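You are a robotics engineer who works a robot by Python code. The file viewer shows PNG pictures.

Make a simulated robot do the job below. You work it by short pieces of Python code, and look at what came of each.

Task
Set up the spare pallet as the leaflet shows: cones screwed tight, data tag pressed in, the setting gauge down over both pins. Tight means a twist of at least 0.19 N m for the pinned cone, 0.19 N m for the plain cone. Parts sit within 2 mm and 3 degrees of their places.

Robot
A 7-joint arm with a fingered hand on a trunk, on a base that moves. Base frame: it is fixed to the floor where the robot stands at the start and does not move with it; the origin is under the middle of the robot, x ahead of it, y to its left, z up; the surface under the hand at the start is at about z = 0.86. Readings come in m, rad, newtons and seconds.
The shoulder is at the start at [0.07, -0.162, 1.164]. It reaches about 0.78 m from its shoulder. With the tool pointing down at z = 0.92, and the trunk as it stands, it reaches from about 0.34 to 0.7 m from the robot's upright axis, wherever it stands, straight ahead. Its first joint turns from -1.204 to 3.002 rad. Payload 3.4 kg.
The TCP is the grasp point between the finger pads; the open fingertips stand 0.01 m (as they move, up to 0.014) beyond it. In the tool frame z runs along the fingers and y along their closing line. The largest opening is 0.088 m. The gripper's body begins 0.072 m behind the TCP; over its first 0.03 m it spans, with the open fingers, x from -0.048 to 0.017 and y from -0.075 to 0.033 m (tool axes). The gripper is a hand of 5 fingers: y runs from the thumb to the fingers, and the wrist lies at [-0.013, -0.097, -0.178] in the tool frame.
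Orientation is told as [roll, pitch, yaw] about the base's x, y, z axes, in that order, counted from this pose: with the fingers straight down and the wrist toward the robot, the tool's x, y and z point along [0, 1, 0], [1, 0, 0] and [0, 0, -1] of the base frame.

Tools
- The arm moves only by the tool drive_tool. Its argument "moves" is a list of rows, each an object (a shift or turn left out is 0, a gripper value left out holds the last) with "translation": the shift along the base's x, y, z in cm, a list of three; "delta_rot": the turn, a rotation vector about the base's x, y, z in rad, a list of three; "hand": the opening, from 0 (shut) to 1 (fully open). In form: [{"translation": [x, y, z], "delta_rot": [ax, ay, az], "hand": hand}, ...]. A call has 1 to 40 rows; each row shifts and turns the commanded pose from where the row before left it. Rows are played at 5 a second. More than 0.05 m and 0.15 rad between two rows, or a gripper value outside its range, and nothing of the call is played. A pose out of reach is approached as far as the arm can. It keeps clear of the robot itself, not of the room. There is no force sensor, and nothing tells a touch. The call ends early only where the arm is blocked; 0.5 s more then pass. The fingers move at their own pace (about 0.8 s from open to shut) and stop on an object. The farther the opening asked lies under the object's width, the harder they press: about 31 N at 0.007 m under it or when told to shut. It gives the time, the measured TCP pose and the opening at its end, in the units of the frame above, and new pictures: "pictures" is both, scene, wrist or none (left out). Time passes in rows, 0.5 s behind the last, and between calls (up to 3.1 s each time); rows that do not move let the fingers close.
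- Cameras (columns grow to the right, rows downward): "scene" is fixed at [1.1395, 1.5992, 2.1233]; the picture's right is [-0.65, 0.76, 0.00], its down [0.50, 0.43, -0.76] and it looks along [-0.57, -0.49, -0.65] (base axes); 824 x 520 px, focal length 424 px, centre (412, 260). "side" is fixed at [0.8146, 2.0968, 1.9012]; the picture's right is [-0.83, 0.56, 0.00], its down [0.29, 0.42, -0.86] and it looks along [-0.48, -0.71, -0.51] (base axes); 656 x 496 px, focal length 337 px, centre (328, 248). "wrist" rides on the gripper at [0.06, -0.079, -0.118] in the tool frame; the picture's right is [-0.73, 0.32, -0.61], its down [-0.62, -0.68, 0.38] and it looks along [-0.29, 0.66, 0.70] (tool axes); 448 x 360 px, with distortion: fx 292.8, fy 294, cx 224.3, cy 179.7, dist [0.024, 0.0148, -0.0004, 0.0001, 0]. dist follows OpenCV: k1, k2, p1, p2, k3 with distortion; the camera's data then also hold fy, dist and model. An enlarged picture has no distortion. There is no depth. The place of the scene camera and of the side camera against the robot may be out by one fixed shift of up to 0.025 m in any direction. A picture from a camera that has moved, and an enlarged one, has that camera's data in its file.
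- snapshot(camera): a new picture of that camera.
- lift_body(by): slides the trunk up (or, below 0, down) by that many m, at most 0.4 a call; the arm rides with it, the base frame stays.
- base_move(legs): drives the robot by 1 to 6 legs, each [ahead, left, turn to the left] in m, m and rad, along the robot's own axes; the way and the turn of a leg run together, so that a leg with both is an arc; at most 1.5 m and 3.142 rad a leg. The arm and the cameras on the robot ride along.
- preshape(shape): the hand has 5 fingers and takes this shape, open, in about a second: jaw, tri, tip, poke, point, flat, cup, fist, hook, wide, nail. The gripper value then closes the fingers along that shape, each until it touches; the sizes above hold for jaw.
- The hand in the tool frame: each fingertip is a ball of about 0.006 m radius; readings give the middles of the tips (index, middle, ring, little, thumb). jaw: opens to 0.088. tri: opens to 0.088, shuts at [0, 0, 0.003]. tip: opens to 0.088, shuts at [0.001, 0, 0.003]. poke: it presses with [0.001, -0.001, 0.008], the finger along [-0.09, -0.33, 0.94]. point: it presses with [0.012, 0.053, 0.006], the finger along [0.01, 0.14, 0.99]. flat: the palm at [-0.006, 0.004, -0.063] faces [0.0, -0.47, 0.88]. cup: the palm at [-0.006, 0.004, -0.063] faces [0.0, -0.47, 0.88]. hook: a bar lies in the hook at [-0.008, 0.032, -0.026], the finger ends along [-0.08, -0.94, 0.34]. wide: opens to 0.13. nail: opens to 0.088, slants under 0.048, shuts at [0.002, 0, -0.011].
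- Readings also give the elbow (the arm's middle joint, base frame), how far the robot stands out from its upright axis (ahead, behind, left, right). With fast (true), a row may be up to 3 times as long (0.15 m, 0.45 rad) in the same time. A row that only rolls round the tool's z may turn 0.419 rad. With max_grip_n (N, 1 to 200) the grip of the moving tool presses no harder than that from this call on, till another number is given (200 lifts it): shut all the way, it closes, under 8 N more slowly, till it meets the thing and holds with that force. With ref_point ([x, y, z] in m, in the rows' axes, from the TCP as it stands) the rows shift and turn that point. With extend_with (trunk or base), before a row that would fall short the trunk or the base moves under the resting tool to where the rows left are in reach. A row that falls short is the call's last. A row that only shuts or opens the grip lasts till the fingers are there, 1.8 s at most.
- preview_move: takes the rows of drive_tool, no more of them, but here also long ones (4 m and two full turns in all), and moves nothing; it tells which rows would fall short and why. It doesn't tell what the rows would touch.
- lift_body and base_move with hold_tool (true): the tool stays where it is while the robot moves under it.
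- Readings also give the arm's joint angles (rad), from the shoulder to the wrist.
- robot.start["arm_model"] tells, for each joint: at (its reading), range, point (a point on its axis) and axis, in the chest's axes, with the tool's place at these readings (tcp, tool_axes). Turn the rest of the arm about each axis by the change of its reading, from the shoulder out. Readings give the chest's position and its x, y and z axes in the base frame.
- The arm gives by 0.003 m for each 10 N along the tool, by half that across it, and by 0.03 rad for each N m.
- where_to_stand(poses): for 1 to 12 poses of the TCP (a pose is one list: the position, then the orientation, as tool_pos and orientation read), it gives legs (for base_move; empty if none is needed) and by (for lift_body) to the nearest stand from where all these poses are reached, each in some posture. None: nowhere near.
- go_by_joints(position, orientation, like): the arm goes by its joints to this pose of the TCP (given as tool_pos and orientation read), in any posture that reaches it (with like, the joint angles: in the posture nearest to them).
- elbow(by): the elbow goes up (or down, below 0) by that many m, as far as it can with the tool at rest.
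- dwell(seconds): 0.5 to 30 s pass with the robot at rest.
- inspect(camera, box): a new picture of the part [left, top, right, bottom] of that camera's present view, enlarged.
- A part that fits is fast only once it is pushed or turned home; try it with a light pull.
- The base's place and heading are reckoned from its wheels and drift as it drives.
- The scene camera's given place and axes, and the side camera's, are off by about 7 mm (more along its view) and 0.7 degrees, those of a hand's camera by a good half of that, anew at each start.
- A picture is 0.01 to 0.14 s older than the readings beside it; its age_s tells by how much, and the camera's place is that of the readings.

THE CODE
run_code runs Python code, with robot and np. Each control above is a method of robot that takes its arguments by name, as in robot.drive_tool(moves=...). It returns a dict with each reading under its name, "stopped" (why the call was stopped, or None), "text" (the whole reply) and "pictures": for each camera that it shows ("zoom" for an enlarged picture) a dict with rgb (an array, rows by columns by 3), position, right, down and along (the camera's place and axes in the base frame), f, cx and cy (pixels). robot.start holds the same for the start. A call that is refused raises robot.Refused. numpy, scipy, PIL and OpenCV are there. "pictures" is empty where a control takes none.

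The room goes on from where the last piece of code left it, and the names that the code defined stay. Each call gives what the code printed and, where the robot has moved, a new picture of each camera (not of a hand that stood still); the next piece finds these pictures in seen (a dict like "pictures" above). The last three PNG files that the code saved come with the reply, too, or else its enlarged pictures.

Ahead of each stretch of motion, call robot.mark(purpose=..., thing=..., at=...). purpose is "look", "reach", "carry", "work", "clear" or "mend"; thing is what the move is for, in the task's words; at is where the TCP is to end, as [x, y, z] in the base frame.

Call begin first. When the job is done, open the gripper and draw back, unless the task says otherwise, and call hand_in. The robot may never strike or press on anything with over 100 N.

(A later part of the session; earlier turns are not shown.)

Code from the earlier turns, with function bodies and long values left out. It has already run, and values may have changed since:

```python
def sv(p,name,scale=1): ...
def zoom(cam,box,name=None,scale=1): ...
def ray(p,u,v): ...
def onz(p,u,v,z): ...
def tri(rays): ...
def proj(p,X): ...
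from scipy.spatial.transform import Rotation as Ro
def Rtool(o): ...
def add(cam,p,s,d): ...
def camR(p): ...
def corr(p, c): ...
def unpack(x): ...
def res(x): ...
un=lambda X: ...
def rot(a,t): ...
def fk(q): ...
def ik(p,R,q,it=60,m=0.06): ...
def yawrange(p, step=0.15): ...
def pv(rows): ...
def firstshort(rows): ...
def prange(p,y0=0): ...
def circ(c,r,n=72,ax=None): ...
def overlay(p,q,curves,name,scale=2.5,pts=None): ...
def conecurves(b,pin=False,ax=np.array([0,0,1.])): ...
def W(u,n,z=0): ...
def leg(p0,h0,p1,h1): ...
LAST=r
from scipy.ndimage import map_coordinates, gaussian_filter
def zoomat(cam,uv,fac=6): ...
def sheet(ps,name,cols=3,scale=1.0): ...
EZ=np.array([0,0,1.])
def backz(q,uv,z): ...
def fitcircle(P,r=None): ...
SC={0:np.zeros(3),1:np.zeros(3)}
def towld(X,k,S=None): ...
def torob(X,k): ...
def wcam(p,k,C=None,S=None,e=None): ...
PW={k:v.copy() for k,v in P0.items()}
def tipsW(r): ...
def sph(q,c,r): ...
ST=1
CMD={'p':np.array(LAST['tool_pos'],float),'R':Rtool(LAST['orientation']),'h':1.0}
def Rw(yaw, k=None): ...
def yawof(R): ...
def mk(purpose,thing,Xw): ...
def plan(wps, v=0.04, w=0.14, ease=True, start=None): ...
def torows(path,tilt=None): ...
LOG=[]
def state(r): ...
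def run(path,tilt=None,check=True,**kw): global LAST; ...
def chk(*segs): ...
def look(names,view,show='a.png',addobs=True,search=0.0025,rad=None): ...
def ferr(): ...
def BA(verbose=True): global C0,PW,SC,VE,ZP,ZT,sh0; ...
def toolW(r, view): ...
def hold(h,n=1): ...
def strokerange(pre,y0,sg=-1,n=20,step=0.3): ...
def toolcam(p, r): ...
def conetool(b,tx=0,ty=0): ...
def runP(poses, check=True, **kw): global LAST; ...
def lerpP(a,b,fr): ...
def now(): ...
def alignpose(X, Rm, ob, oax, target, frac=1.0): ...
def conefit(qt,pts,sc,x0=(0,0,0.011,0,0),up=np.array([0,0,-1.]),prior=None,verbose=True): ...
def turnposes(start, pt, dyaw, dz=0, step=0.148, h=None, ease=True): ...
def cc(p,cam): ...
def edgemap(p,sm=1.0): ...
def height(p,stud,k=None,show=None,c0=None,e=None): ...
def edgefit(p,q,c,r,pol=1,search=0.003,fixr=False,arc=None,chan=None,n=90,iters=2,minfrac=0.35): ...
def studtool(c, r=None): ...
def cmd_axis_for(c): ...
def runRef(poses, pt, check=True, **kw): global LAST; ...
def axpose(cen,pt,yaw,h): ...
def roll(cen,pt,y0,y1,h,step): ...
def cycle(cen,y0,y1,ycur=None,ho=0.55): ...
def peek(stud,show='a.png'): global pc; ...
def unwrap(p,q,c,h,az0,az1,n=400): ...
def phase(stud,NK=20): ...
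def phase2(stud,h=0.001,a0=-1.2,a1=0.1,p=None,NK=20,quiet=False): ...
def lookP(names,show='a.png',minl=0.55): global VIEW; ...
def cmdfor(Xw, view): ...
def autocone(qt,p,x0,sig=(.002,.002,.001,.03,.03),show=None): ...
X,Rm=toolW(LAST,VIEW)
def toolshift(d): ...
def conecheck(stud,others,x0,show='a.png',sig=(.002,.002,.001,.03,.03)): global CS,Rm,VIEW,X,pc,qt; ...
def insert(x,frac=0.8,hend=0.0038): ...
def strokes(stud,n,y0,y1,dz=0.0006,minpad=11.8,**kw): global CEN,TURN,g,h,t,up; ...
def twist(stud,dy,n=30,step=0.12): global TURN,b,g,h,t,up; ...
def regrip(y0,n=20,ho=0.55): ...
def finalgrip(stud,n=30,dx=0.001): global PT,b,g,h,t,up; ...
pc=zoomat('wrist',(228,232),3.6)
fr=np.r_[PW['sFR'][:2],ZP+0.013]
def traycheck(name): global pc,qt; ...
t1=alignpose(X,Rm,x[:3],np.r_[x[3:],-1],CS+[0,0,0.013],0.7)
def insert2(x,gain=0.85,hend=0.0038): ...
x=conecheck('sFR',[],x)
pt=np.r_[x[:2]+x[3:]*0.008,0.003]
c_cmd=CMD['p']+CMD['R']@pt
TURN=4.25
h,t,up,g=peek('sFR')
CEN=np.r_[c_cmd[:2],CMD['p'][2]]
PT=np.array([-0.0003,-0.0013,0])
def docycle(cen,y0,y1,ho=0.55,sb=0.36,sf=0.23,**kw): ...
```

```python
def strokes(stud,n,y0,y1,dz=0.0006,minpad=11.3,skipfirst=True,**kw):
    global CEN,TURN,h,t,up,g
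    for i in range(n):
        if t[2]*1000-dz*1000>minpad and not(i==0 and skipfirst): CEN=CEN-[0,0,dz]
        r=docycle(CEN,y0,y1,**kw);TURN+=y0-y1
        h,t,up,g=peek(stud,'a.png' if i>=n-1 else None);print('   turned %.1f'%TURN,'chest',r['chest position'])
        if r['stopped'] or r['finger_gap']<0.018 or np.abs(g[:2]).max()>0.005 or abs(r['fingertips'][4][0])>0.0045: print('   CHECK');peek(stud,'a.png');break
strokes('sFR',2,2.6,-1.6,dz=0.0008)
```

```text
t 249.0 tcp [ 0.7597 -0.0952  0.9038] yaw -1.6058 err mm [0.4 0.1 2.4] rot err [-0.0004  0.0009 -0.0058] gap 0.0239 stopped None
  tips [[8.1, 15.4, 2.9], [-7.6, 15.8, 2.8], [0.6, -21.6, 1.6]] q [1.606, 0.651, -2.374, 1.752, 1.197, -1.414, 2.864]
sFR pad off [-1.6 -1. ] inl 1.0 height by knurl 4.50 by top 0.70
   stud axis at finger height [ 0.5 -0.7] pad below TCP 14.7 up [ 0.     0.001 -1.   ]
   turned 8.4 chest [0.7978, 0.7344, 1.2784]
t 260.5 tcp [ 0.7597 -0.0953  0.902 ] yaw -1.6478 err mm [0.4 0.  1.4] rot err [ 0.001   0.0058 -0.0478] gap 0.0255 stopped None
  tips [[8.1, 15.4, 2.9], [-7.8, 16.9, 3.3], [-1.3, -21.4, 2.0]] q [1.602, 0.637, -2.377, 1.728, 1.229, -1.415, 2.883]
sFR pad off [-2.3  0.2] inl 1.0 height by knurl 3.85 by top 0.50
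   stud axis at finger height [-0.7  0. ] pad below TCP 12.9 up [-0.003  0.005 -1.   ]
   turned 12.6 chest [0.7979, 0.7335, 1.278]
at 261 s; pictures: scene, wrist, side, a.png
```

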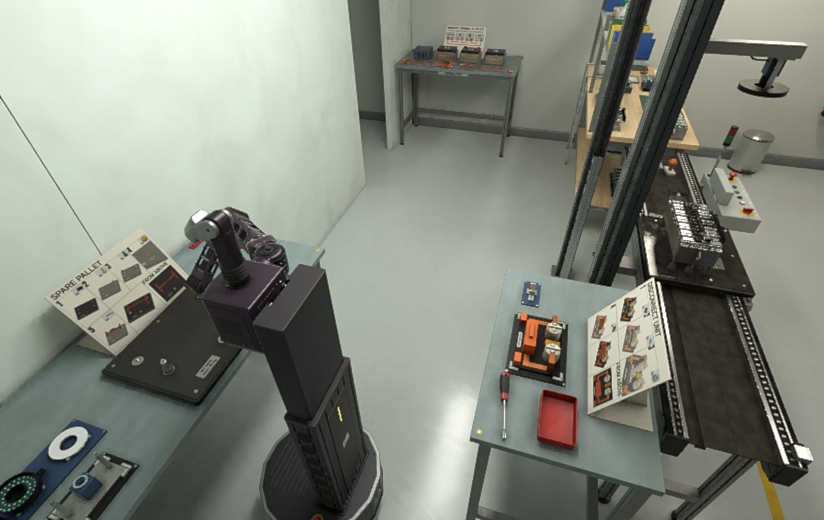

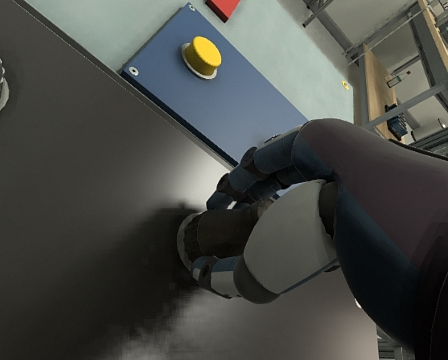

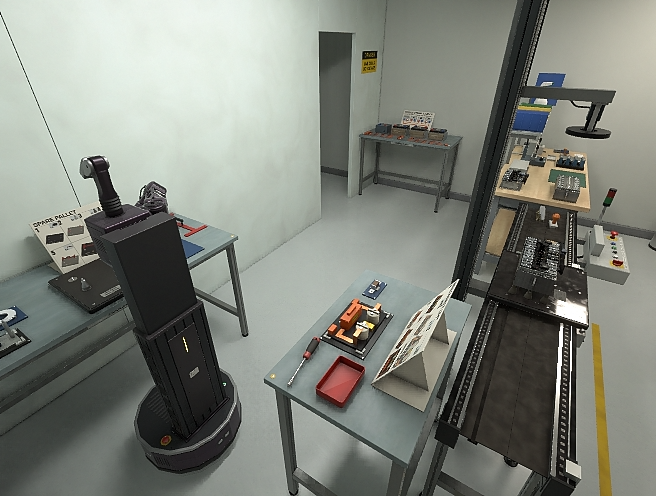

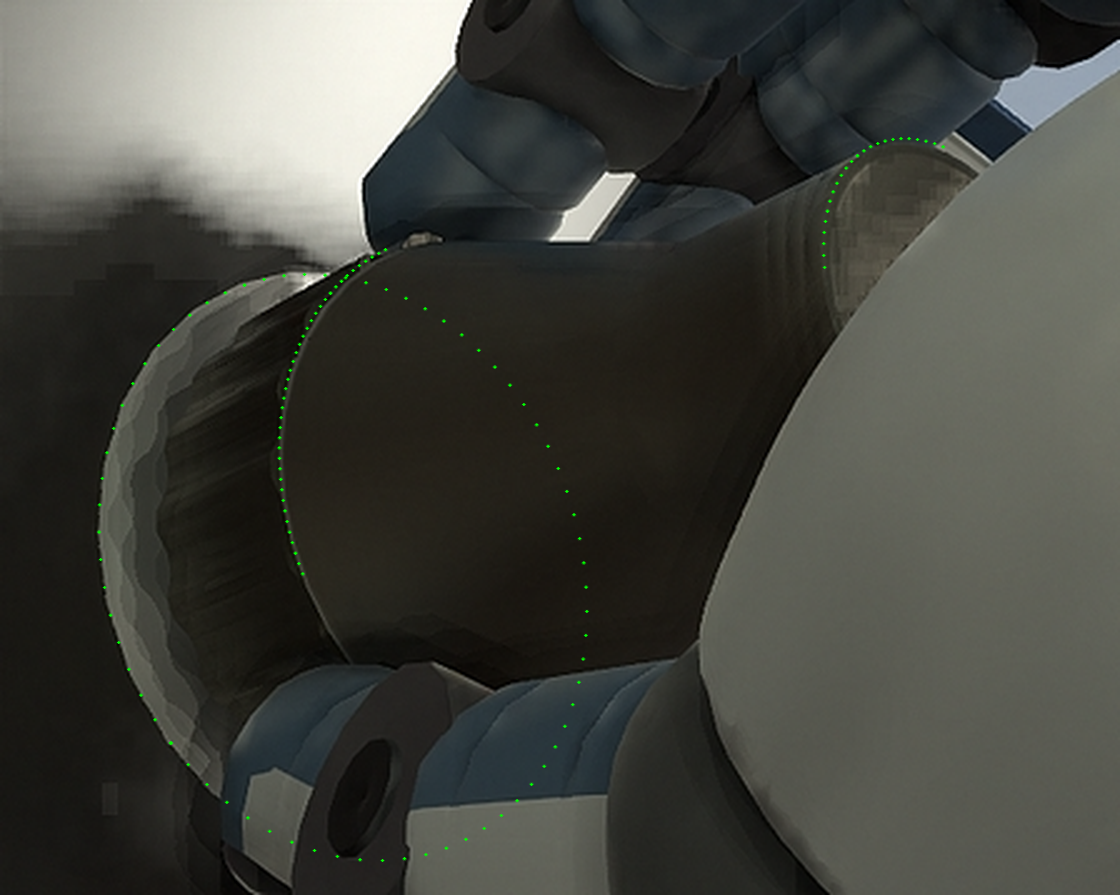

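```python
print(LOG[-1]['text']);print(LOG[-2]['text'])
print(robot.preview_move(moves=[{'translation':[0,0,0]}])['text'])
print(tipsW(LAST).round(4))
print((CMD['p']+np.array(LAST['fingertips'])@CMD['R'].T).round(4))
```

```text
time_s: 260.5
tool_pos: [0.7319, 0.2207, 0.902]
orientation: [-0.003, -0.005, -2.789]
finger_gap: 0.0255
shape: tri
fingertips: [[0.0081, 0.0154, 0.0029], [-0.0078, 0.0169, 0.0033], [-0.0205, -0.0021, -0.0557], [-0.0311, -0.0039, -0.0591], [-0.0013, -0.0214, 0.002]]
joint angles: [1.602, 0.637, -2.377, 1.728, 1.229, -1.415, 2.883]
elbow: [0.6412, 0.2993, 1.2696]
joints allow a turn about the tool's z of: [0.175, -2.094]
trunk travel left (down, up): [-0.765, 0.175]
robot x, y, heading: [0.7998, 0.7349, -1.142]
stands out: [0.527, 0.261, 0.261, 0.409]
chest position: [0.7979, 0.7335, 1.278]
chest axes: [[0.417, -0.9089, -0.0016], [0.9089, 0.417, 0.0016], [-0.0008, -0.0021, 1.0]]
time_s: 249.0
tool_pos: [0.7319, 0.2208, 0.9038]
orientation: [0.0, -0.001, -2.747]
finger_gap: 0.0239
shape: tri
fingertips: [[0.0081, 0.0154, 0.0029], [-0.0076, 0.0158, 0.0028], [-0.0209, -0.0041, -0.0546], [-0.0311, -0.0039, -0.0591], [0.0006, -0.0216, 0.0016]]
joint angles: [1.606, 0.651, -2.374, 1.752, 1.197, -1.414, 2.864]
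elbow: [0.635, 0.2992, 1.2647]
joints allow a turn about the tool's z of: [0.349, -2.094]
trunk travel left (down, up): [-0.756, 0.184]
robot x, y, heading: [0.7998, 0.7348, -1.142]
stands out: [0.522, 0.261, 0.261, 0.412]
chest position: [0.7978, 0.7344, 1.2784]
chest axes: [[0.417, -0.9089, -0.0011], [0.9089, 0.417, 0.0018], [-0.0012, -0.0018, 1.0]]
every row is in reach
fingertips at the last pose, as now bent (base frame): [[0.721, 0.209, 0.9], [0.714, 0.222, 0.9], [0.728, 0.242, 0.958], [0.726, 0.252, 0.962], [0.751, 0.23, 0.901]]
[[0.7202 0.2078 0.8992]
 [0.7133 0.2222 0.8988]
 [0.7271 0.2406 0.9578]
 [0.7252 0.2512 0.9612]
 [0.7515 0.2293 0.8999]]
[[0.7205 0.2071 0.8977]
 [0.7129 0.2211 0.8973]
 [0.7255 0.2402 0.9563]
 [0.723  0.2507 0.9597]
 [0.7507 0.2301 0.8986]]
at 261 s; pictures: scene, wrist, side
```

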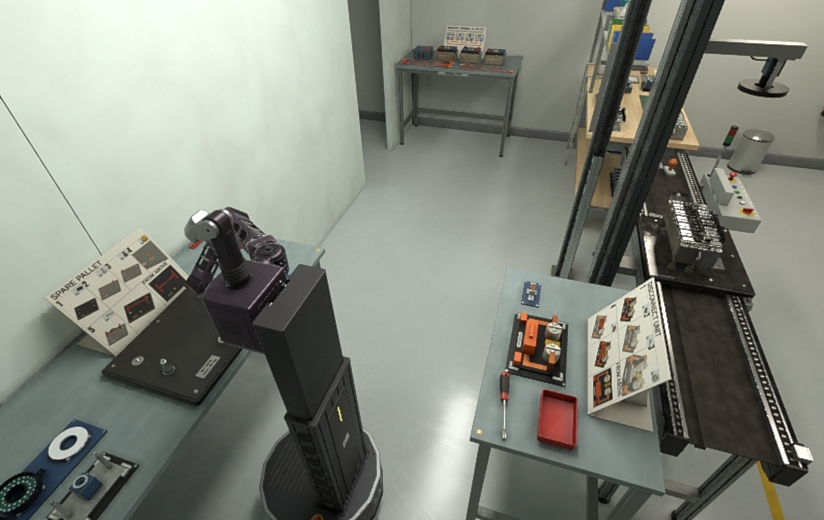

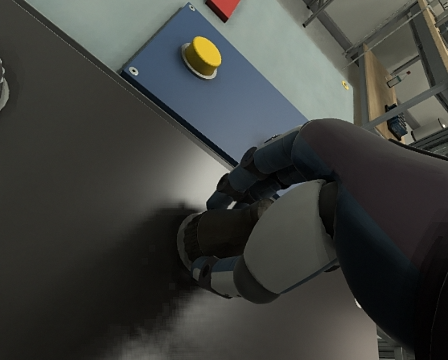

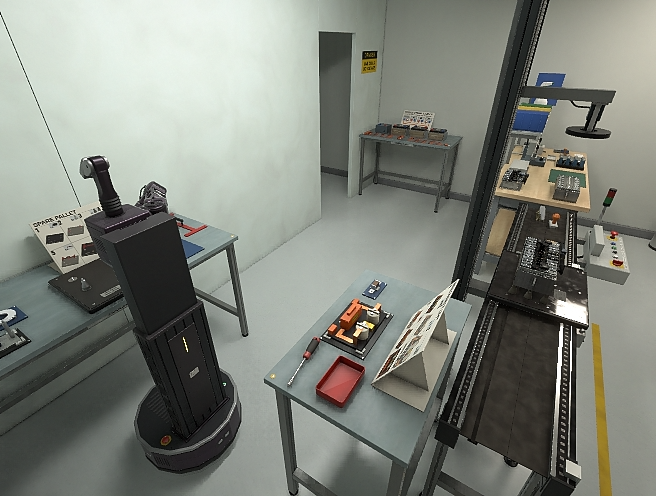

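```python
def resync(base=-0.005):
    e=Ro.from_matrix(Rtool(LAST['orientation'])@CMD['R'].T).as_rotvec()[2]-base
    if abs(e)>0.02: CMD['R']=rot(EZ,e)@CMD['R'];CMD['yaw']+=e;print('   resync',round(e,3))
resync()
for i in range(2):
    strokes('sFR',1,2.5,-1.6,dz=0.0007,skipfirst=False);resync()
```

```text
resync -0.043
t 264.7 tcp [ 0.761  -0.0954  0.9031] yaw 0.6732 err mm [ 1.7 -0.1  3.2] rot err [1.3000e-03 1.2000e-03 2.2732e+00] gap 0.0481 stopped None
  ! out of reach, approached as far as the arm can row 10 (row 10: joint 3 at its end (1 is at the shoulder); short by 0.0 m and 0.314 rad)
  tips [[6.6, 29.2, 3.4], [-7.0, 30.3, 2.6], [-0.4, -30.7, 2.4]] q [1.738, 1.122, -2.55, 1.798, 1.264, -0.106, 0.187]
sFR pad off [ 0.8 -0.2] inl 1.0 height by knurl 3.65 by top 2.90
   stud axis at finger height [1.7 0.7] pad below TCP 14.0 up [-0.001 -0.001 -1.   ]
   turned 16.8 chest [0.7972, 0.7347, 1.2743]
   resync 2.278
t 272.5 tcp [ 0.7614 -0.0924  0.9003] yaw -1.6068 err mm [2.1 2.9 1.1] rot err [-0.0002  0.0032 -0.0068] gap 0.0226 stopped None
  tips [[8.3, 16.9, 4.4], [-7.4, 14.5, 4.1], [0.6, -20.1, 2.4]] q [1.609, 0.649, -2.374, 1.763, 1.203, -1.424, 2.871]
sFR pad off [-1.8 -0.5] inl 1.0 height by knurl 2.80 by top -0.60
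   stud axis at finger height [2.8 1.1] pad below TCP 11.2 up [-0.001  0.003 -1.   ]
   turned 20.9 chest [0.797, 0.7353, 1.274]
at 273 s; pictures: scene, wrist, side, a.png
```

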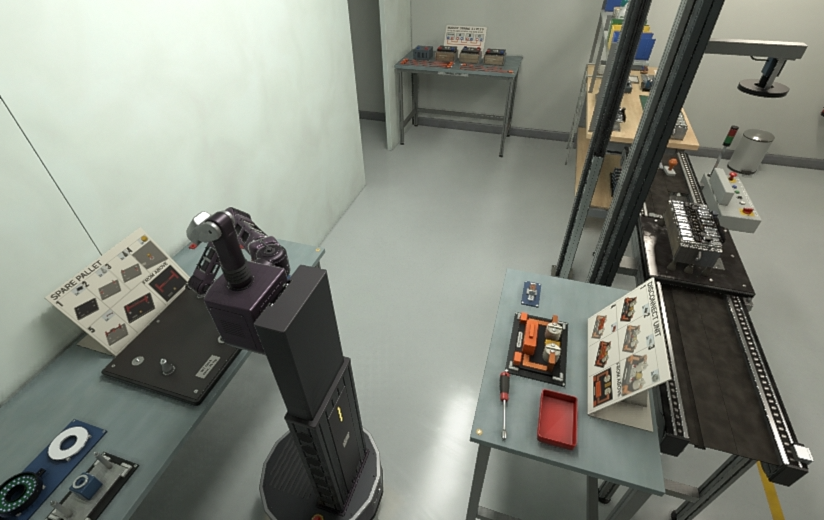

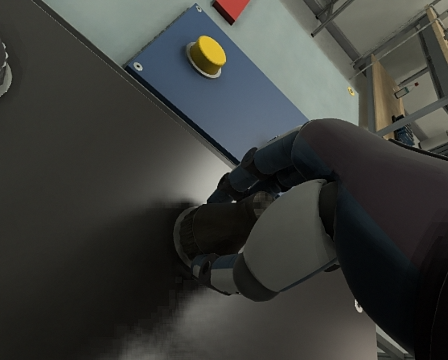

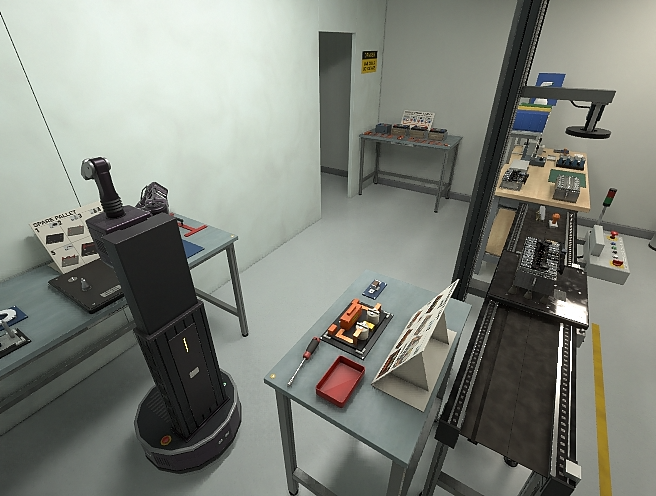

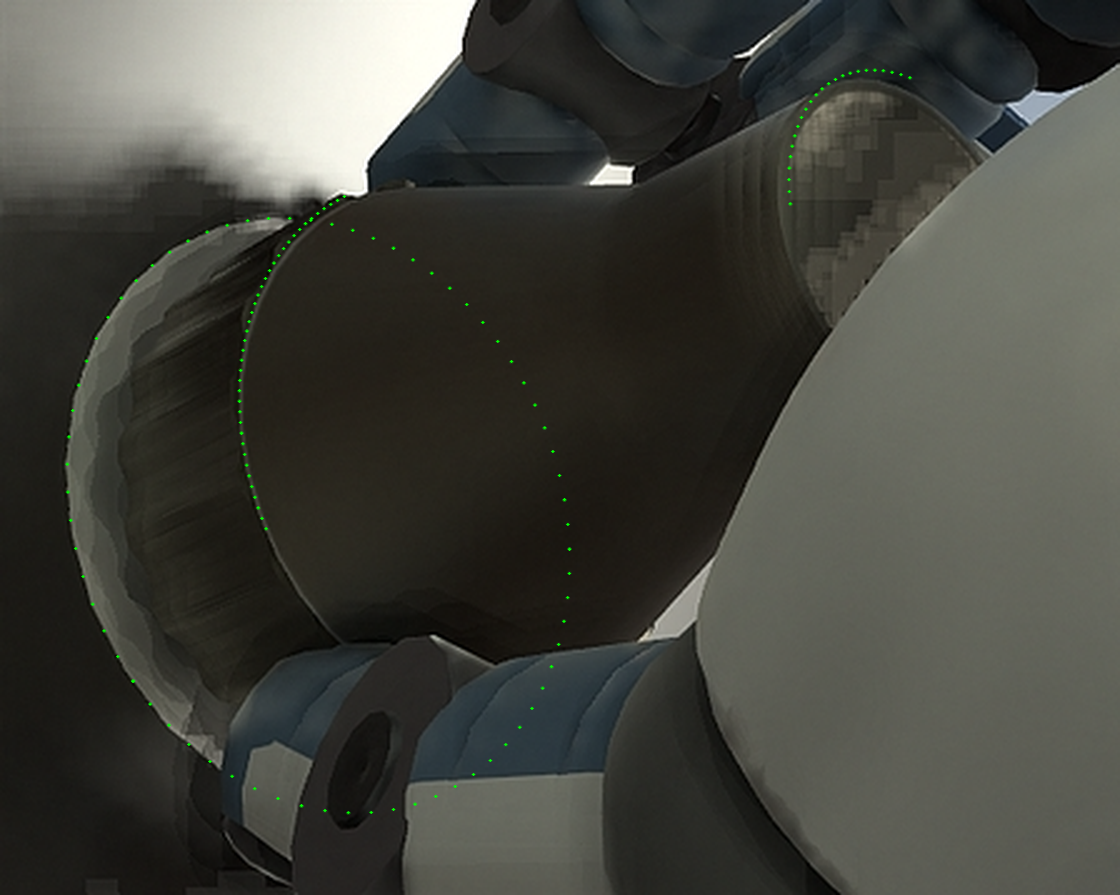

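```python
TURN=16.75
r=runP([(CMD['p'].copy(),CMD['R'],0.55)])
h,t,up,g=peek('sFR',None)
d=CMD['R']@np.array([g[0]-0.0,g[1]+0.0003,0]);d[2]=0
print('shift needed',un(rot(EZ,SC[ST][2])@d*1000).round(1))
CEN=CEN+d*0.85
def fellshort(r): return any(k.startswith('out of reach') for k in r)
def docycle(cen,y0,y1,ho=0.55,sb=0.29,sf=0.23,**kw):
    yc=CMD['yaw']
    first=[(CMD['p'].copy(),CMD['R'].copy(),ho)] if CMD['h']<0.3 else []
    poses=first+[axpose(cen,PT,yc+0.12,ho)]+roll(cen,PT,yc+0.12,y0,ho,sb)+[axpose(cen,PT,y0,0.0)]+roll(cen,PT,y0,y1,0.0,sf)
    r=runRef(poses,PT,**kw)
    if kw.get('check')!='only' and (fellshort(r) or r['stopped']): raise RuntimeError('fell short')
    return r
strokes('sFR',1,2.5,-1.6);resync()
```

```text
t 274.3 tcp [ 0.7634 -0.094   0.9019] yaw -1.6078 err mm [4.1 1.3 2.7] rot err [-0.0041 -0.0006 -0.0078] gap 0.0485 stopped None
  ! joints allow a turn about the tool's z of [0.349, -2.094]
  tips [[9.1, 29.8, 2.7], [-7.0, 31.4, 2.4], [0.2, -31.2, 1.1]] q [1.611, 0.648, -2.368, 1.759, 1.201, -1.422, 2.869]
sFR pad off [-1.7 -0.6] inl 1.0 height by knurl 2.75 by top 1.85
   stud axis at finger height [1.4 3.1] pad below TCP 12.8 up [ 0.004  0.001 -1.   ]
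shift needed [-3.5 -1.3  0. ]
t 277.1 tcp [ 0.7611 -0.0971  0.9018] yaw 0.6692 err mm [ 4.8 -0.7  2.6] rot err [-6.3000e-03  2.0000e-04  2.2692e+00] gap 0.0485 stopped None
  ! out of reach, approached as far as the arm can row 10 (row 10: joint 3 at its end (1 is at the shoulder); short by 0.001 m and 0.262 rad)
  tips [[9.1, 29.8, 2.7], [-7.0, 31.4, 2.4], [0.2, -31.2, 1.1]] q [1.765, 1.119, -2.573, 1.799, 1.274, -0.101, 0.19]
Traceback (most recent call last):
  File "code75", line 16, in <module>
    strokes('sFR',1,2.5,-1.6);resync()
    ~~~~~~~^^^^^^^^^^^^^^^^^^
  File "code72", line 6, in strokes
    r=docycle(CEN,y0,y1,**kw);TURN+=y0-y1
  File "code75", line 14, in docycle
    if kw.get('check')!='only' and (fellshort(r) or r['stopped']): raise RuntimeError('fell short')
                                                                   ^^^^^^^^^^^^^^^^^^^^^^^^^^^^^^^^
RuntimeError: fell short
at 277 s; pictures: scene, wrist, side, 502_zoom.png
```

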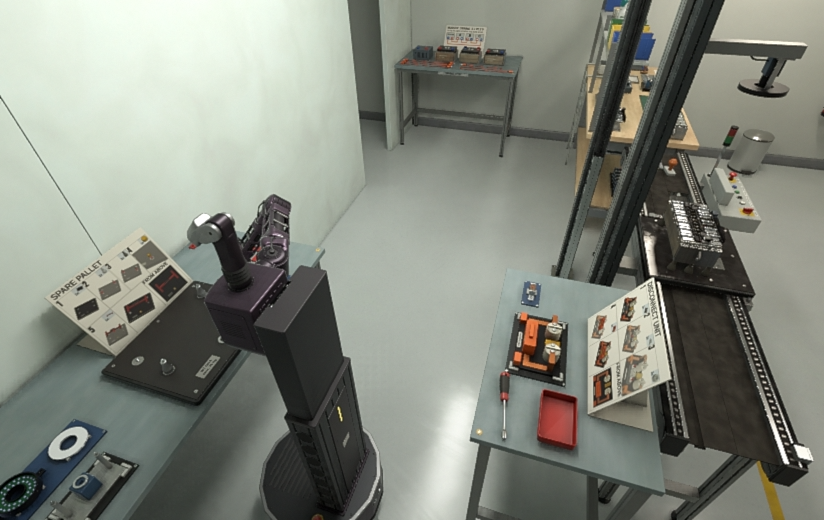

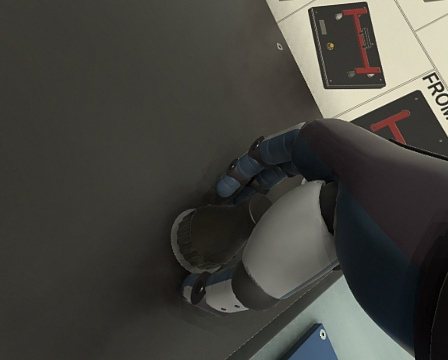

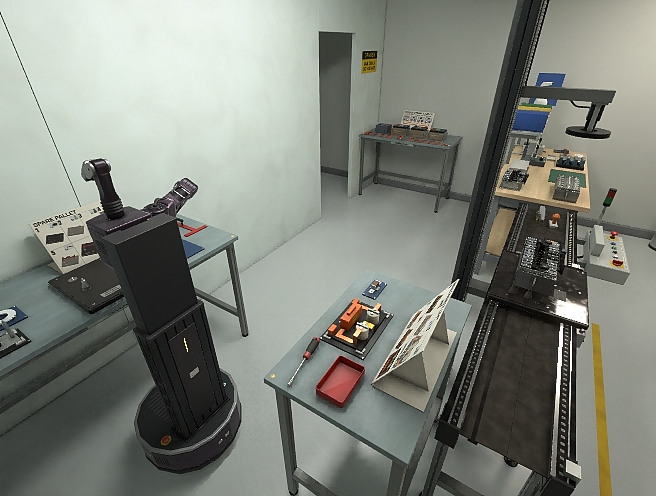

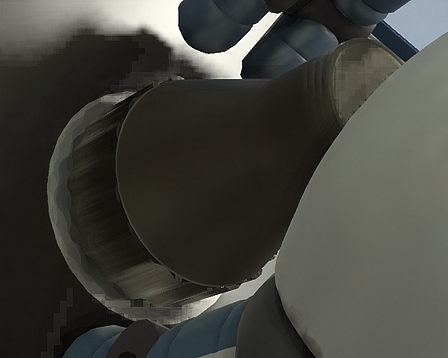

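```python
def hardsync():
    y=yawof(Rtool(LAST['orientation']))
    CMD.update(p=np.array(LAST['tool_pos'],float),R=Rw(y),yaw=y,h=0.55)
hardsync()
h,t,up,g=peek('sFR',None)
CEN=CMD['p']+CMD['R']@np.array([g[0],g[1],0]);CEN[2]=CMD['p'][2];PT=np.array([0.0,-0.0005,0])
print(un(towld(CEN,ST)))
def rollv(cen,pt,y0,y1,h,step,slow=(0.35,1.15),sstep=0.145):
    ys=[];y=y0;sg=np.sign(y1-y0);first=True
    while abs(y1-y)>1e-9:
        s=step*(0.5 if first else 1);first=False
        if slow and min(y,y+sg*s)<slow[1] and max(y,y+sg*s)>slow[0]: s=min(s,sstep)
        rem=abs(y1-y)
        if rem<=s*0.6: s=rem
        elif rem<1.5*s: s=min(s,rem*0.66)
        y+=sg*s;ys.append(y)
    return [axpose(cen,pt,y,h) for y in ys]
def docycle(cen,y0,y1,ho=0.55,sb=0.36,sf=0.23,slow=(0.35,1.15),**kw):
    yc=CMD['yaw']
    first=[(CMD['p'].copy(),CMD['R'].copy(),ho)] if CMD['h']<0.3 else []
    back=first+[axpose(cen,PT,yc+0.12,ho)]+rollv(cen,PT,yc+0.12,y0,ho,sb,slow)+[axpose(cen,PT,y0,0.0)]
    fwd=rollv(cen,PT,y0,y1,0.0,sf,slow,0.18)
    if kw.get('check')=='only': return runRef((back+fwd)[:40],PT,**kw)
    for poses in ([back+fwd] if len(back+fwd)<=40 else [back,fwd]):
        r=runRef(poses,PT,**kw)
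        if fellshort(r) or r['stopped']: raise RuntimeError('fell short')
    return r
strokes('sFR',1,2.5,-1.6);resync()
```

```text
sFR pad off [1.6 0.1] inl 1.0 height by knurl 2.75 by top 1.90
   stud axis at finger height [ 3.5 -0.5] pad below TCP 12.7 up [ 0.     0.005 -1.   ]
[ 0.7635 -0.0946  0.9018]
t 284.8 tcp [ 0.7629 -0.0908  0.9017] yaw -1.6008 err mm [-0.1  3.7 -0.1] rot err [ 0.0049  0.0064 -0.0008] gap 0.0223 stopped None
  tips [[7.5, 19.1, 2.8], [-8.3, 16.5, 3.1], [0.1, -18.7, 2.9]] q [1.62, 0.648, -2.377, 1.772, 1.206, -1.424, 2.868]
sFR pad off [-1.  -0.6] inl 1.0 height by knurl 2.10 by top 1.35
   stud axis at finger height [4.6 1.8] pad below TCP 12.6 up [-0.007  0.004 -1.   ]
   turned 20.9 chest [0.7966, 0.7358, 1.2706]
at 285 s; pictures: scene, wrist, side, a.png
```

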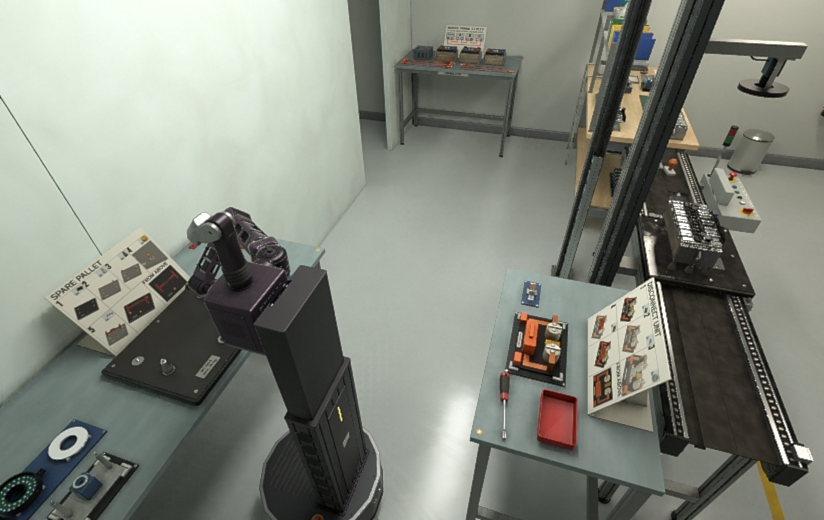

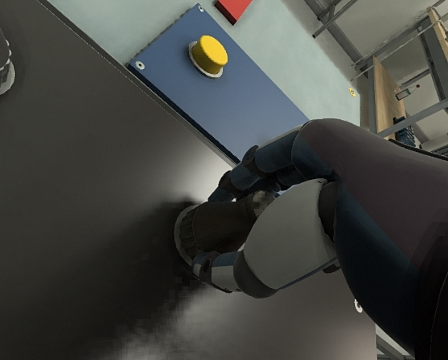

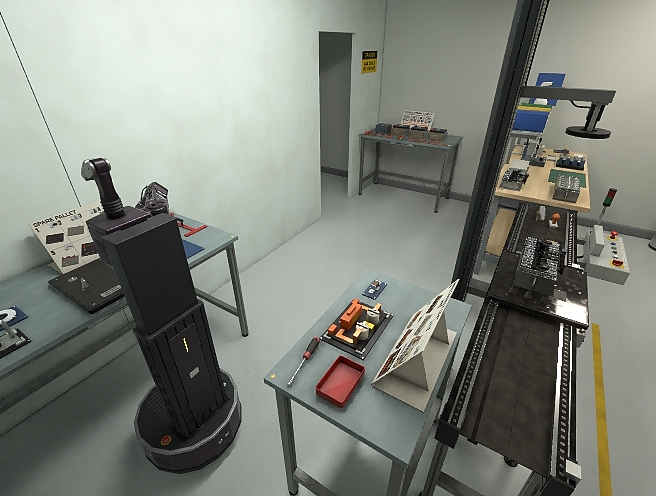

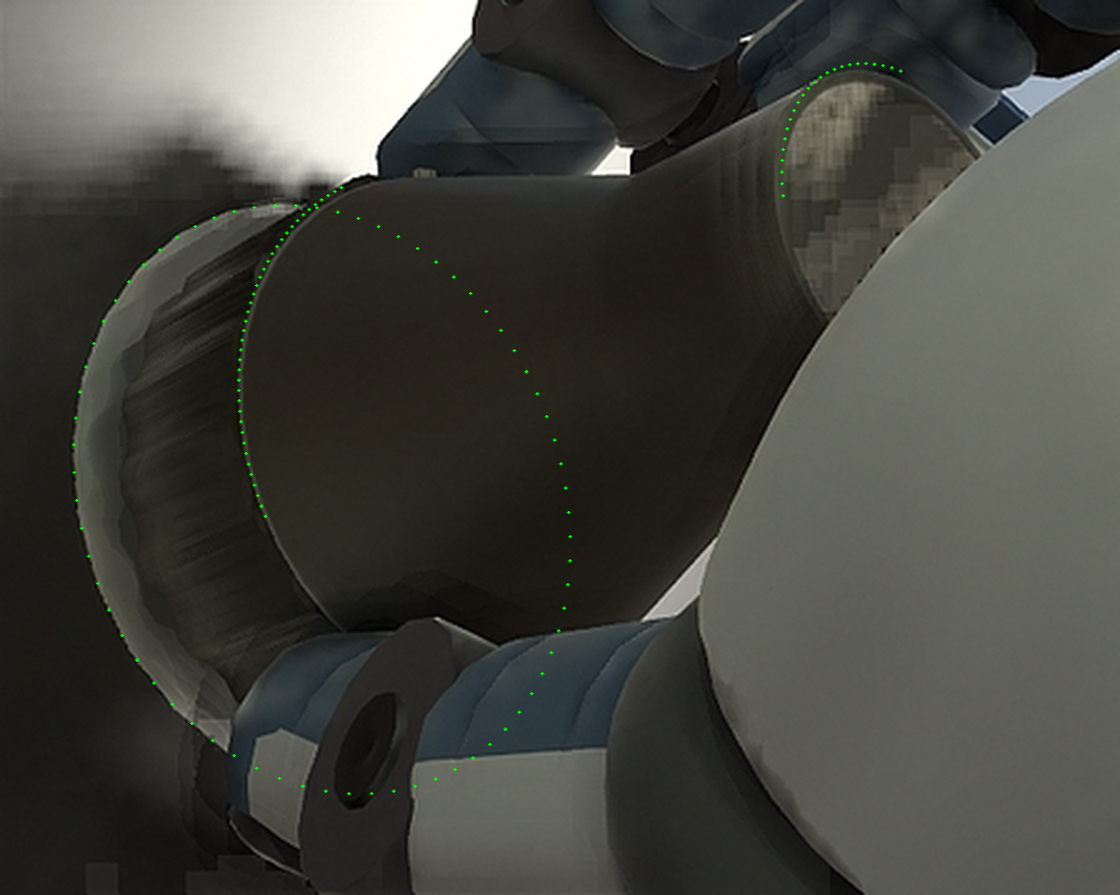

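```python
CEN=CEN+rot(EZ,-SC[ST][2])@W(-0.0018,-0.0027,-0.0006)
strokes('sFR',1,2.5,-1.6);resync()
```

```text
t 295.8 tcp [ 0.763  -0.0924  0.9   ] yaw -1.6018 err mm [ 1.8  4.8 -1.2] rot err [-0.0009 -0.0004 -0.0018] gap 0.0217 stopped None
  tips [[8.0, 19.2, 4.1], [-9.4, 17.2, 3.0], [-0.1, -18.1, 2.0]] q [1.58, 0.641, -2.367, 1.738, 1.185, -1.408, 2.869]
sFR pad off [-0.9 -1.5] inl 1.0 height by knurl 1.10 by top 0.10
   stud axis at finger height [3.9 1.7] pad below TCP 10.9 up [ 0.001  0.    -1.   ]
   turned 25.0 chest [0.7958, 0.7361, 1.2824]
at 296 s; pictures: scene, wrist, side, a.png
```

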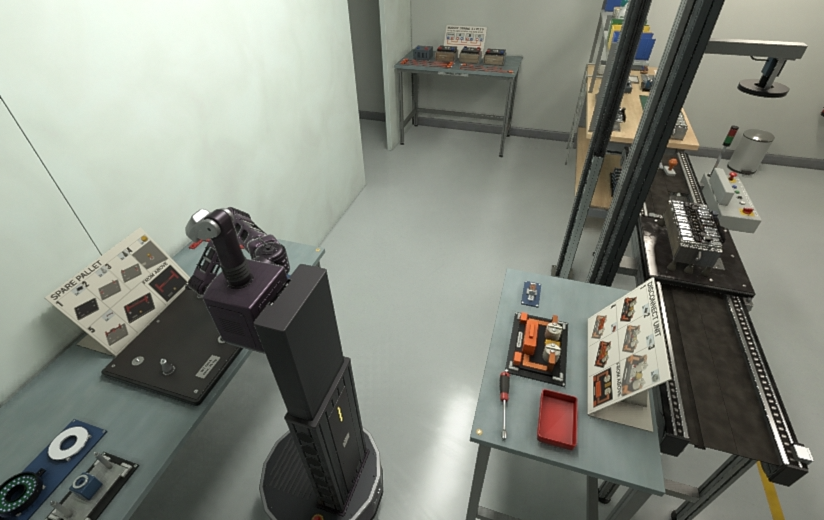

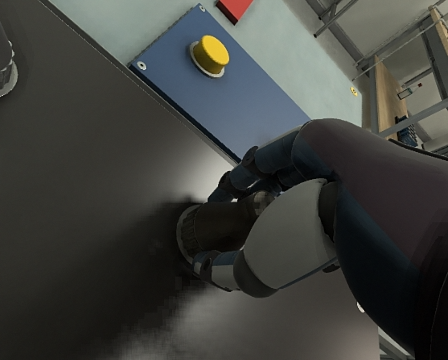

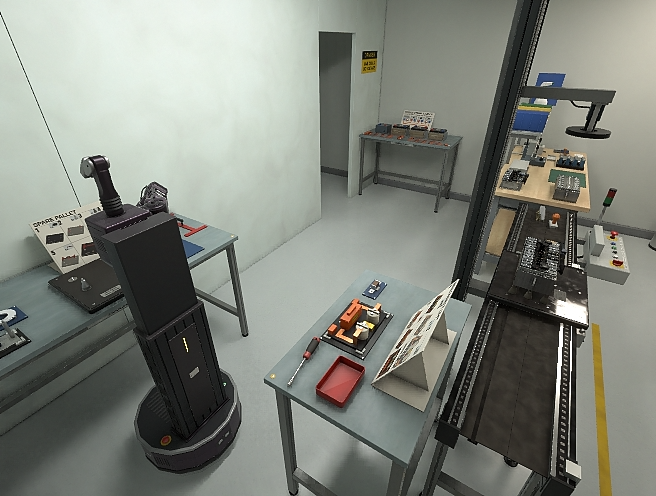

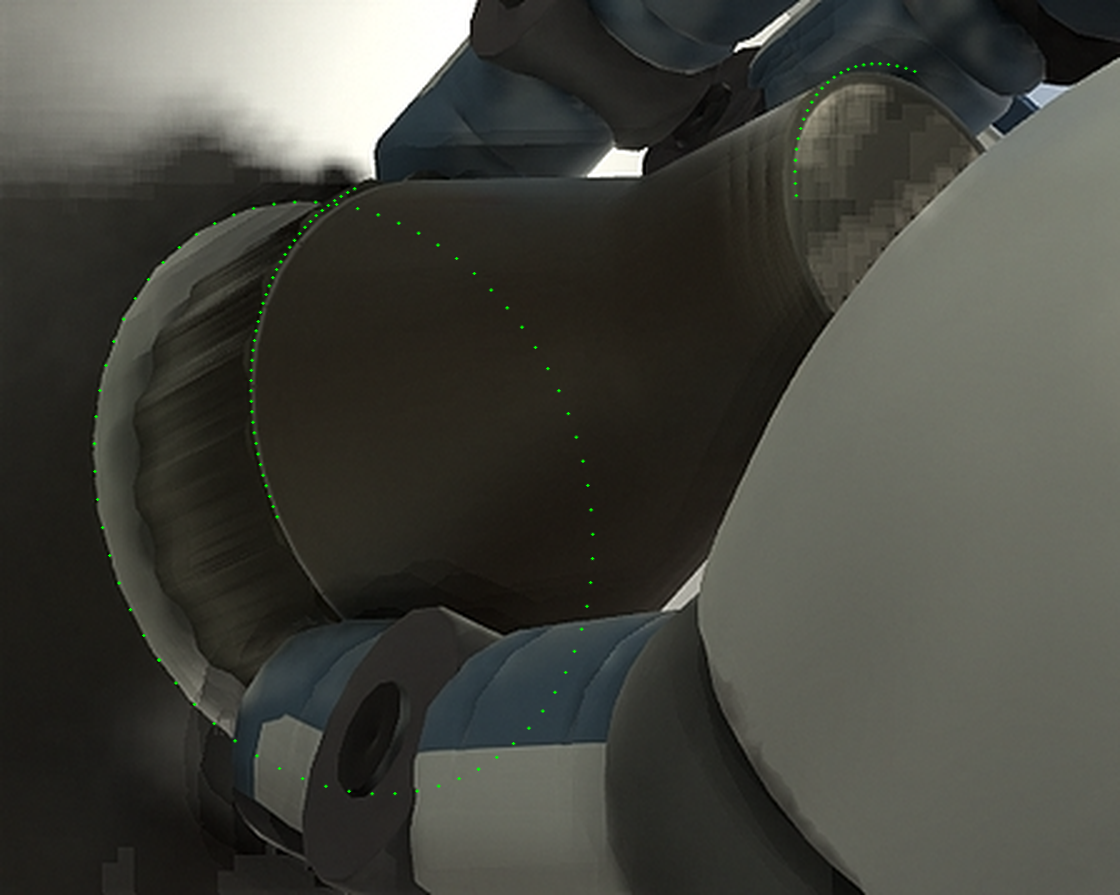

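```python
def phase2(stud,h=0.001,a0=-1.2,a1=0.1,p=None,NK=20,quiet=False,bottom=None):
    p=p or pc;q=wcam(p,ST);c=PW[stud].copy();d=q['position']-c;az=np.arctan2(d[1],d[0])
    bottom=(stud in('sFR','sBL')) if bottom is None else bottom
    c=edgefit(p,q,c,0.0188,search=0.0045,fixr=True,arc=(az-1.2,az+0.45),n=70,iters=3,minfrac=0.2)['c'];d=q['position']-c;az=np.arctan2(d[1],d[0])
    E=edgemap(p);a=az+np.linspace(max(a0,-1.0) if bottom else a0,a1,200);best=None
    for hh in np.arange(h-0.0014,h+0.0012,0.0001):
        for ph in np.arange(-np.pi/NK,np.pi/NK,0.004):
            rr=0.0156+0.0009*np.minimum(1,1.25*(0.5+0.5*np.cos(NK*(a-ph)))**0.8)
            uv=proj(q,c+np.stack([rr*np.cos(a),rr*np.sin(a),0*a+hh+(0 if bottom else 0.012)],1));v=map_coordinates(E,[uv[:,1],uv[:,0]],order=1).mean()
            if best is None or v>best[0]: best=(v,hh,ph,uv)
    if not quiet: print('   teeth: phase in room %.3f  height %.2f  score %.2f'%(best[2],best[1]*1000,best[0]))
    return best
b=phase2('sFR',0.0005)
def swingback(y0,ho=0.55):
    yc=CMD['yaw']
    return runRef([(CMD['p'].copy(),CMD['R'].copy(),ho),axpose(CEN,PT,yc+0.12,ho)]+rollv(CEN,PT,yc+0.12,y0,ho,0.36,None),PT)
r=swingback(0.2)
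h,t,up,g=peek('sFR');b=phase2('sFR',0.0005,a1=0.6)
```

```text
teeth: phase in room 0.099  height 0.20  score 0.52
t 298.8 tcp [ 0.7634 -0.0979  0.9022] yaw 0.1982 err mm [ 1.6 -0.2  1. ] rot err [-0.003  -0.001  -0.0018] gap 0.0501 stopped None
  tips [[7.6, 30.9, 4.1], [-6.9, 30.8, 3.4], [0.1, -31.6, 3.9]] q [1.401, 1.199, -2.149, 1.929, 0.365, -0.545, 1.321]
sFR pad off [ 1.6 -0.8] inl 1.0 height by knurl 1.25 by top 0.50
   stud axis at finger height [ 0.6 -2.3] pad below TCP 13.1 up [-0.001  0.003 -1.   ]
   teeth: phase in room 0.099  height 0.20  score 0.55
at 299 s; pictures: scene, wrist, side, a.png
```

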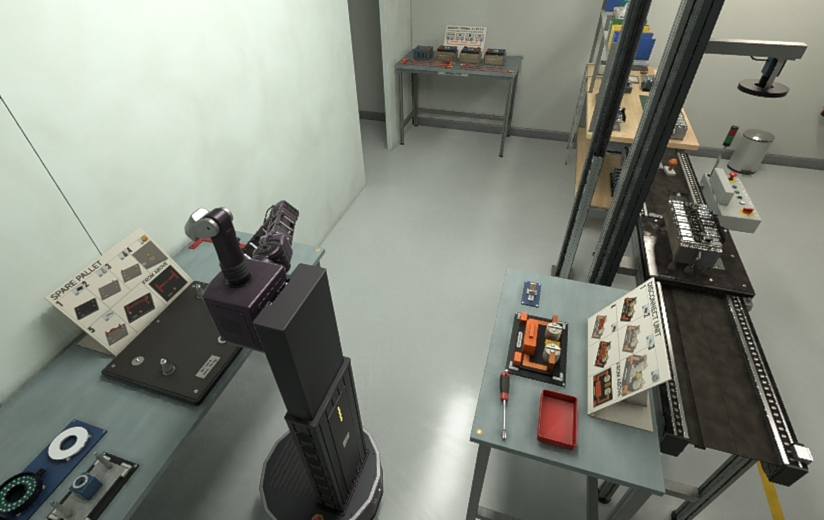

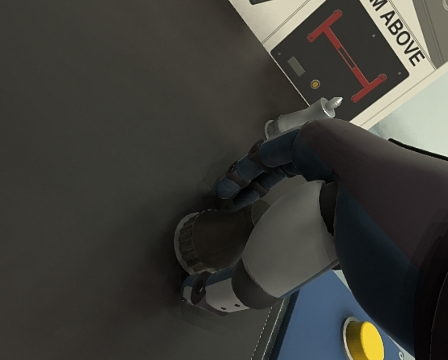

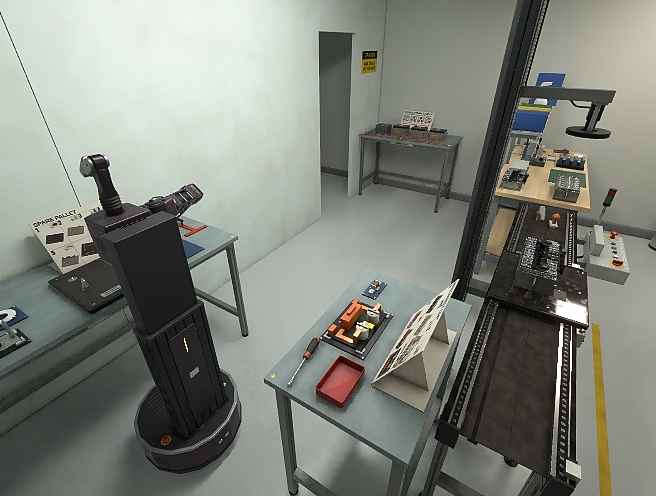

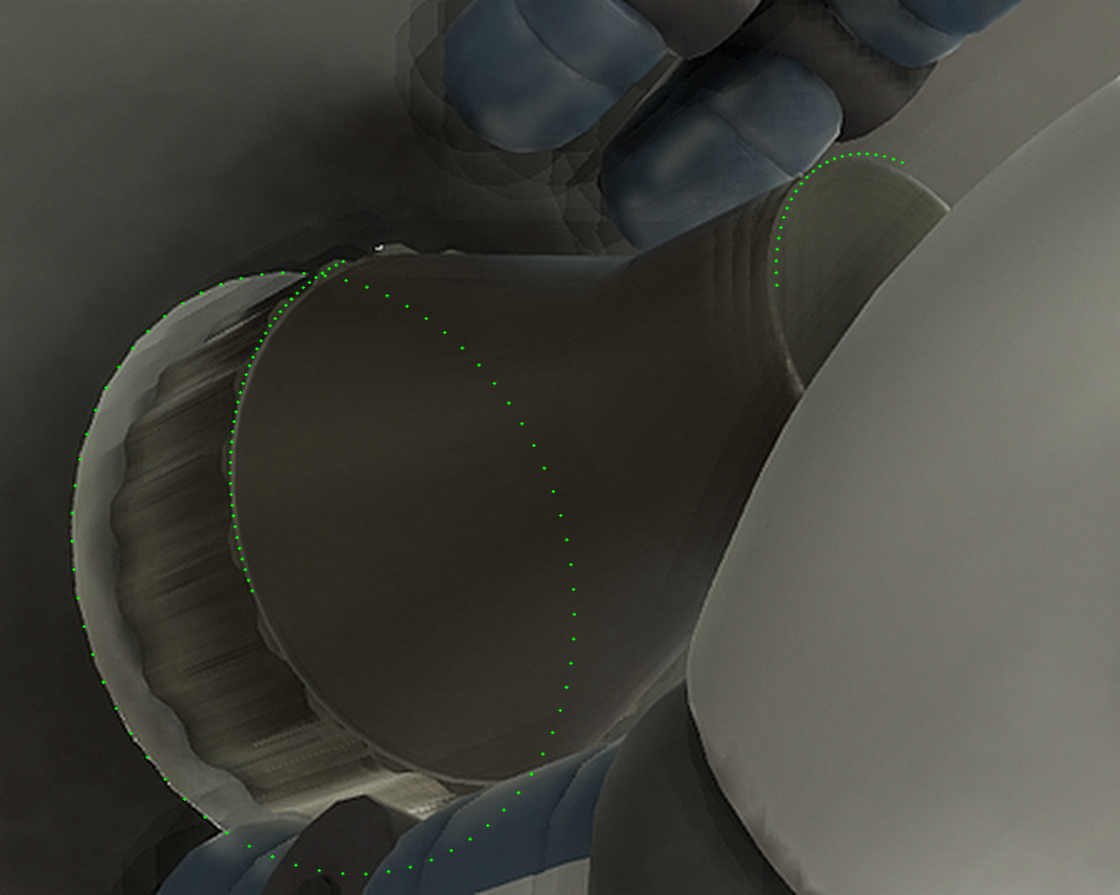

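```python
def centre_grip(g,t,n=18,want=(0.0005,0.0),pad=0.0114):
    global CEN
    d=CMD['R']@np.array([g[0]-want[0],g[1]-want[1],0]);d[2]=pad-t[2];CEN=CEN+d*[0.85,0.85,1]
    return runRef([axpose(CEN,PT,CMD['yaw'],0.45),axpose(CEN,PT,CMD['yaw'],0.0)],PT,max_grip_n=n)
r=centre_grip(g,t)
twist('sFR',0.78,18,0.14)
```

```text
t 300.9 tcp [ 0.7617 -0.0947  0.8991] yaw 0.1982 err mm [ 0.2  1.1 -0.4] rot err [-0.003  -0.001  -0.0018] gap 0.0226 stopped None
  tips [[7.1, 16.3, 3.2], [-8.2, 16.9, 3.7], [0.2, -19.9, 2.0]] q [1.386, 1.199, -2.142, 1.93, 0.346, -0.546, 1.335]
t 302.8 tcp [ 0.76   -0.0954  0.8997] yaw -0.5718 err mm [-1.2  0.3  0.2] rot err [-0.0037 -0.0045  0.0082] gap 0.0198 stopped None
  tips [[6.7, 15.3, 3.0], [-6.9, 15.6, 2.4], [-3.5, -20.0, 1.9]] q [1.267, 1.063, -1.976, 2.025, 0.401, -1.237, 1.99]
sFR pad off [-0.3 -1.8] inl 1.0 height by knurl 1.10 by top 0.45
   stud axis at finger height [ 2. -0.] pad below TCP 10.6 up [ 0.005  0.003 -1.   ]
   teeth: phase in room -0.037  height 0.10  score 0.53
   cone turned (mod tooth) 0.136 ; hand 0.780 (mod tooth 0.152) total 25.73
at 303 s; pictures: scene, wrist, side, a.png
```

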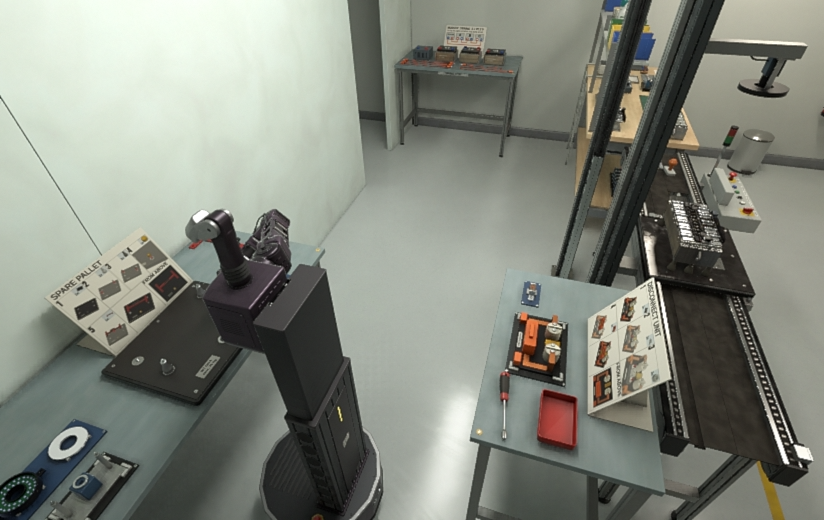

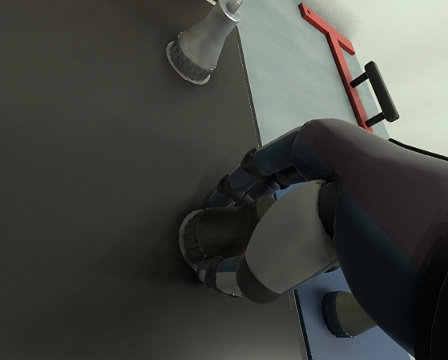

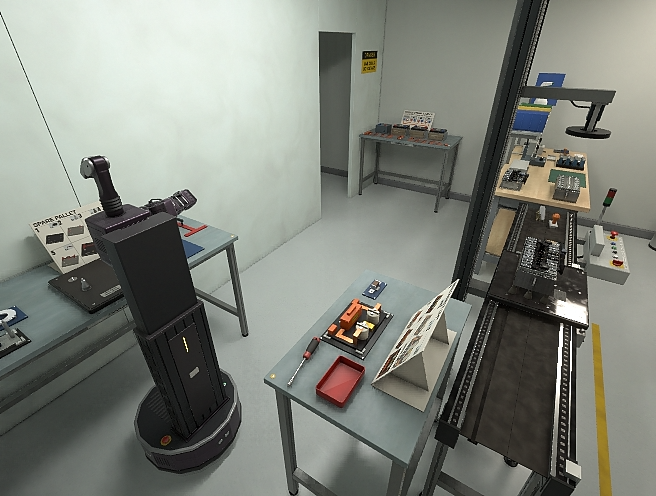

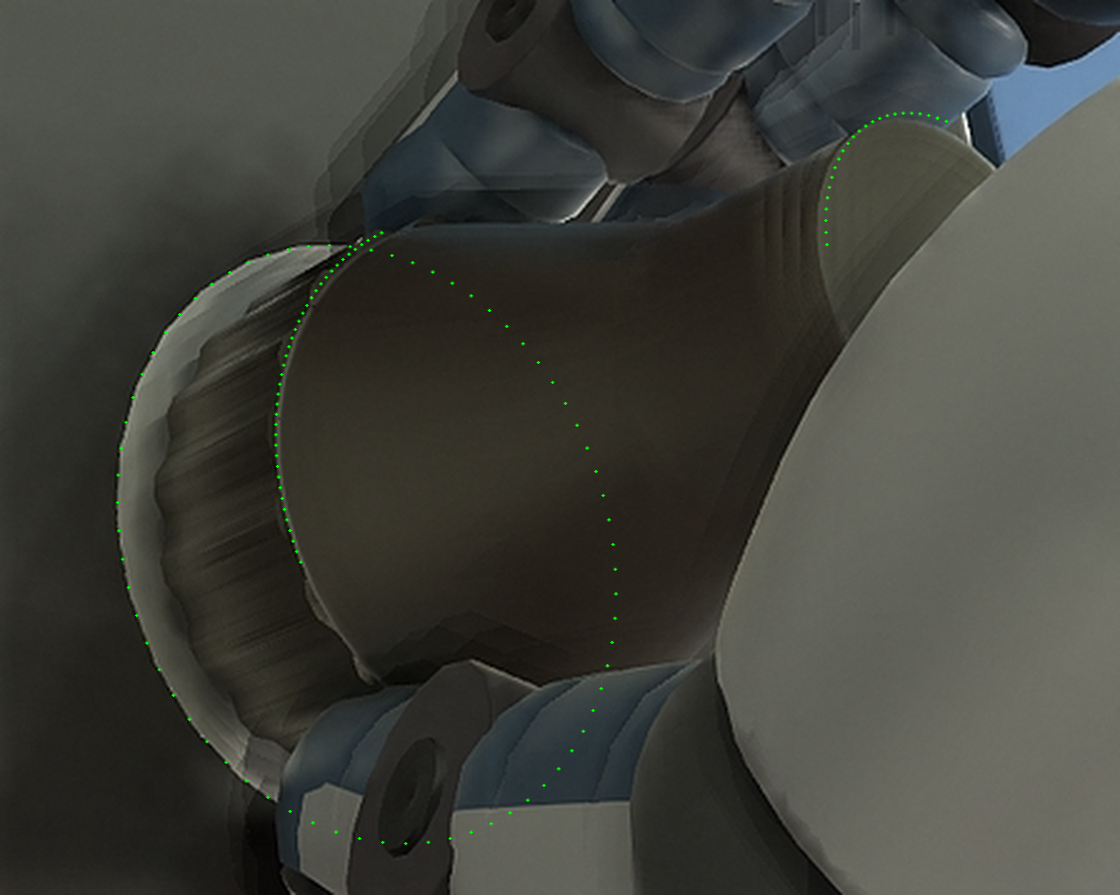

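```python
twist('sFR',0.44,18,0.12)
```

```text
t 304.2 tcp [ 0.7604 -0.0939  0.8998] yaw -1.0078 err mm [-0.6  1.7  0.3] rot err [-0.0006  0.0064  0.0122] gap 0.0198 stopped None
  tips [[7.5, 14.8, 3.5], [-6.9, 15.6, 2.4], [-3.5, -20.0, 1.9]] q [1.454, 0.862, -2.204, 1.941, 0.681, -1.41, 2.44]
sFR pad off [-1.1 -1.1] inl 1.0 height by knurl 1.05 by top -0.00
   stud axis at finger height [1.9 0.6] pad below TCP 10.7 up [-0.005  0.004 -1.   ]
   teeth: phase in room -0.009  height 0.00  score 0.59
   cone turned (mod tooth) 0.286 ; hand 0.440 (mod tooth 0.126) total 26.17
at 304 s; pictures: scene, wrist, side, a.png
```

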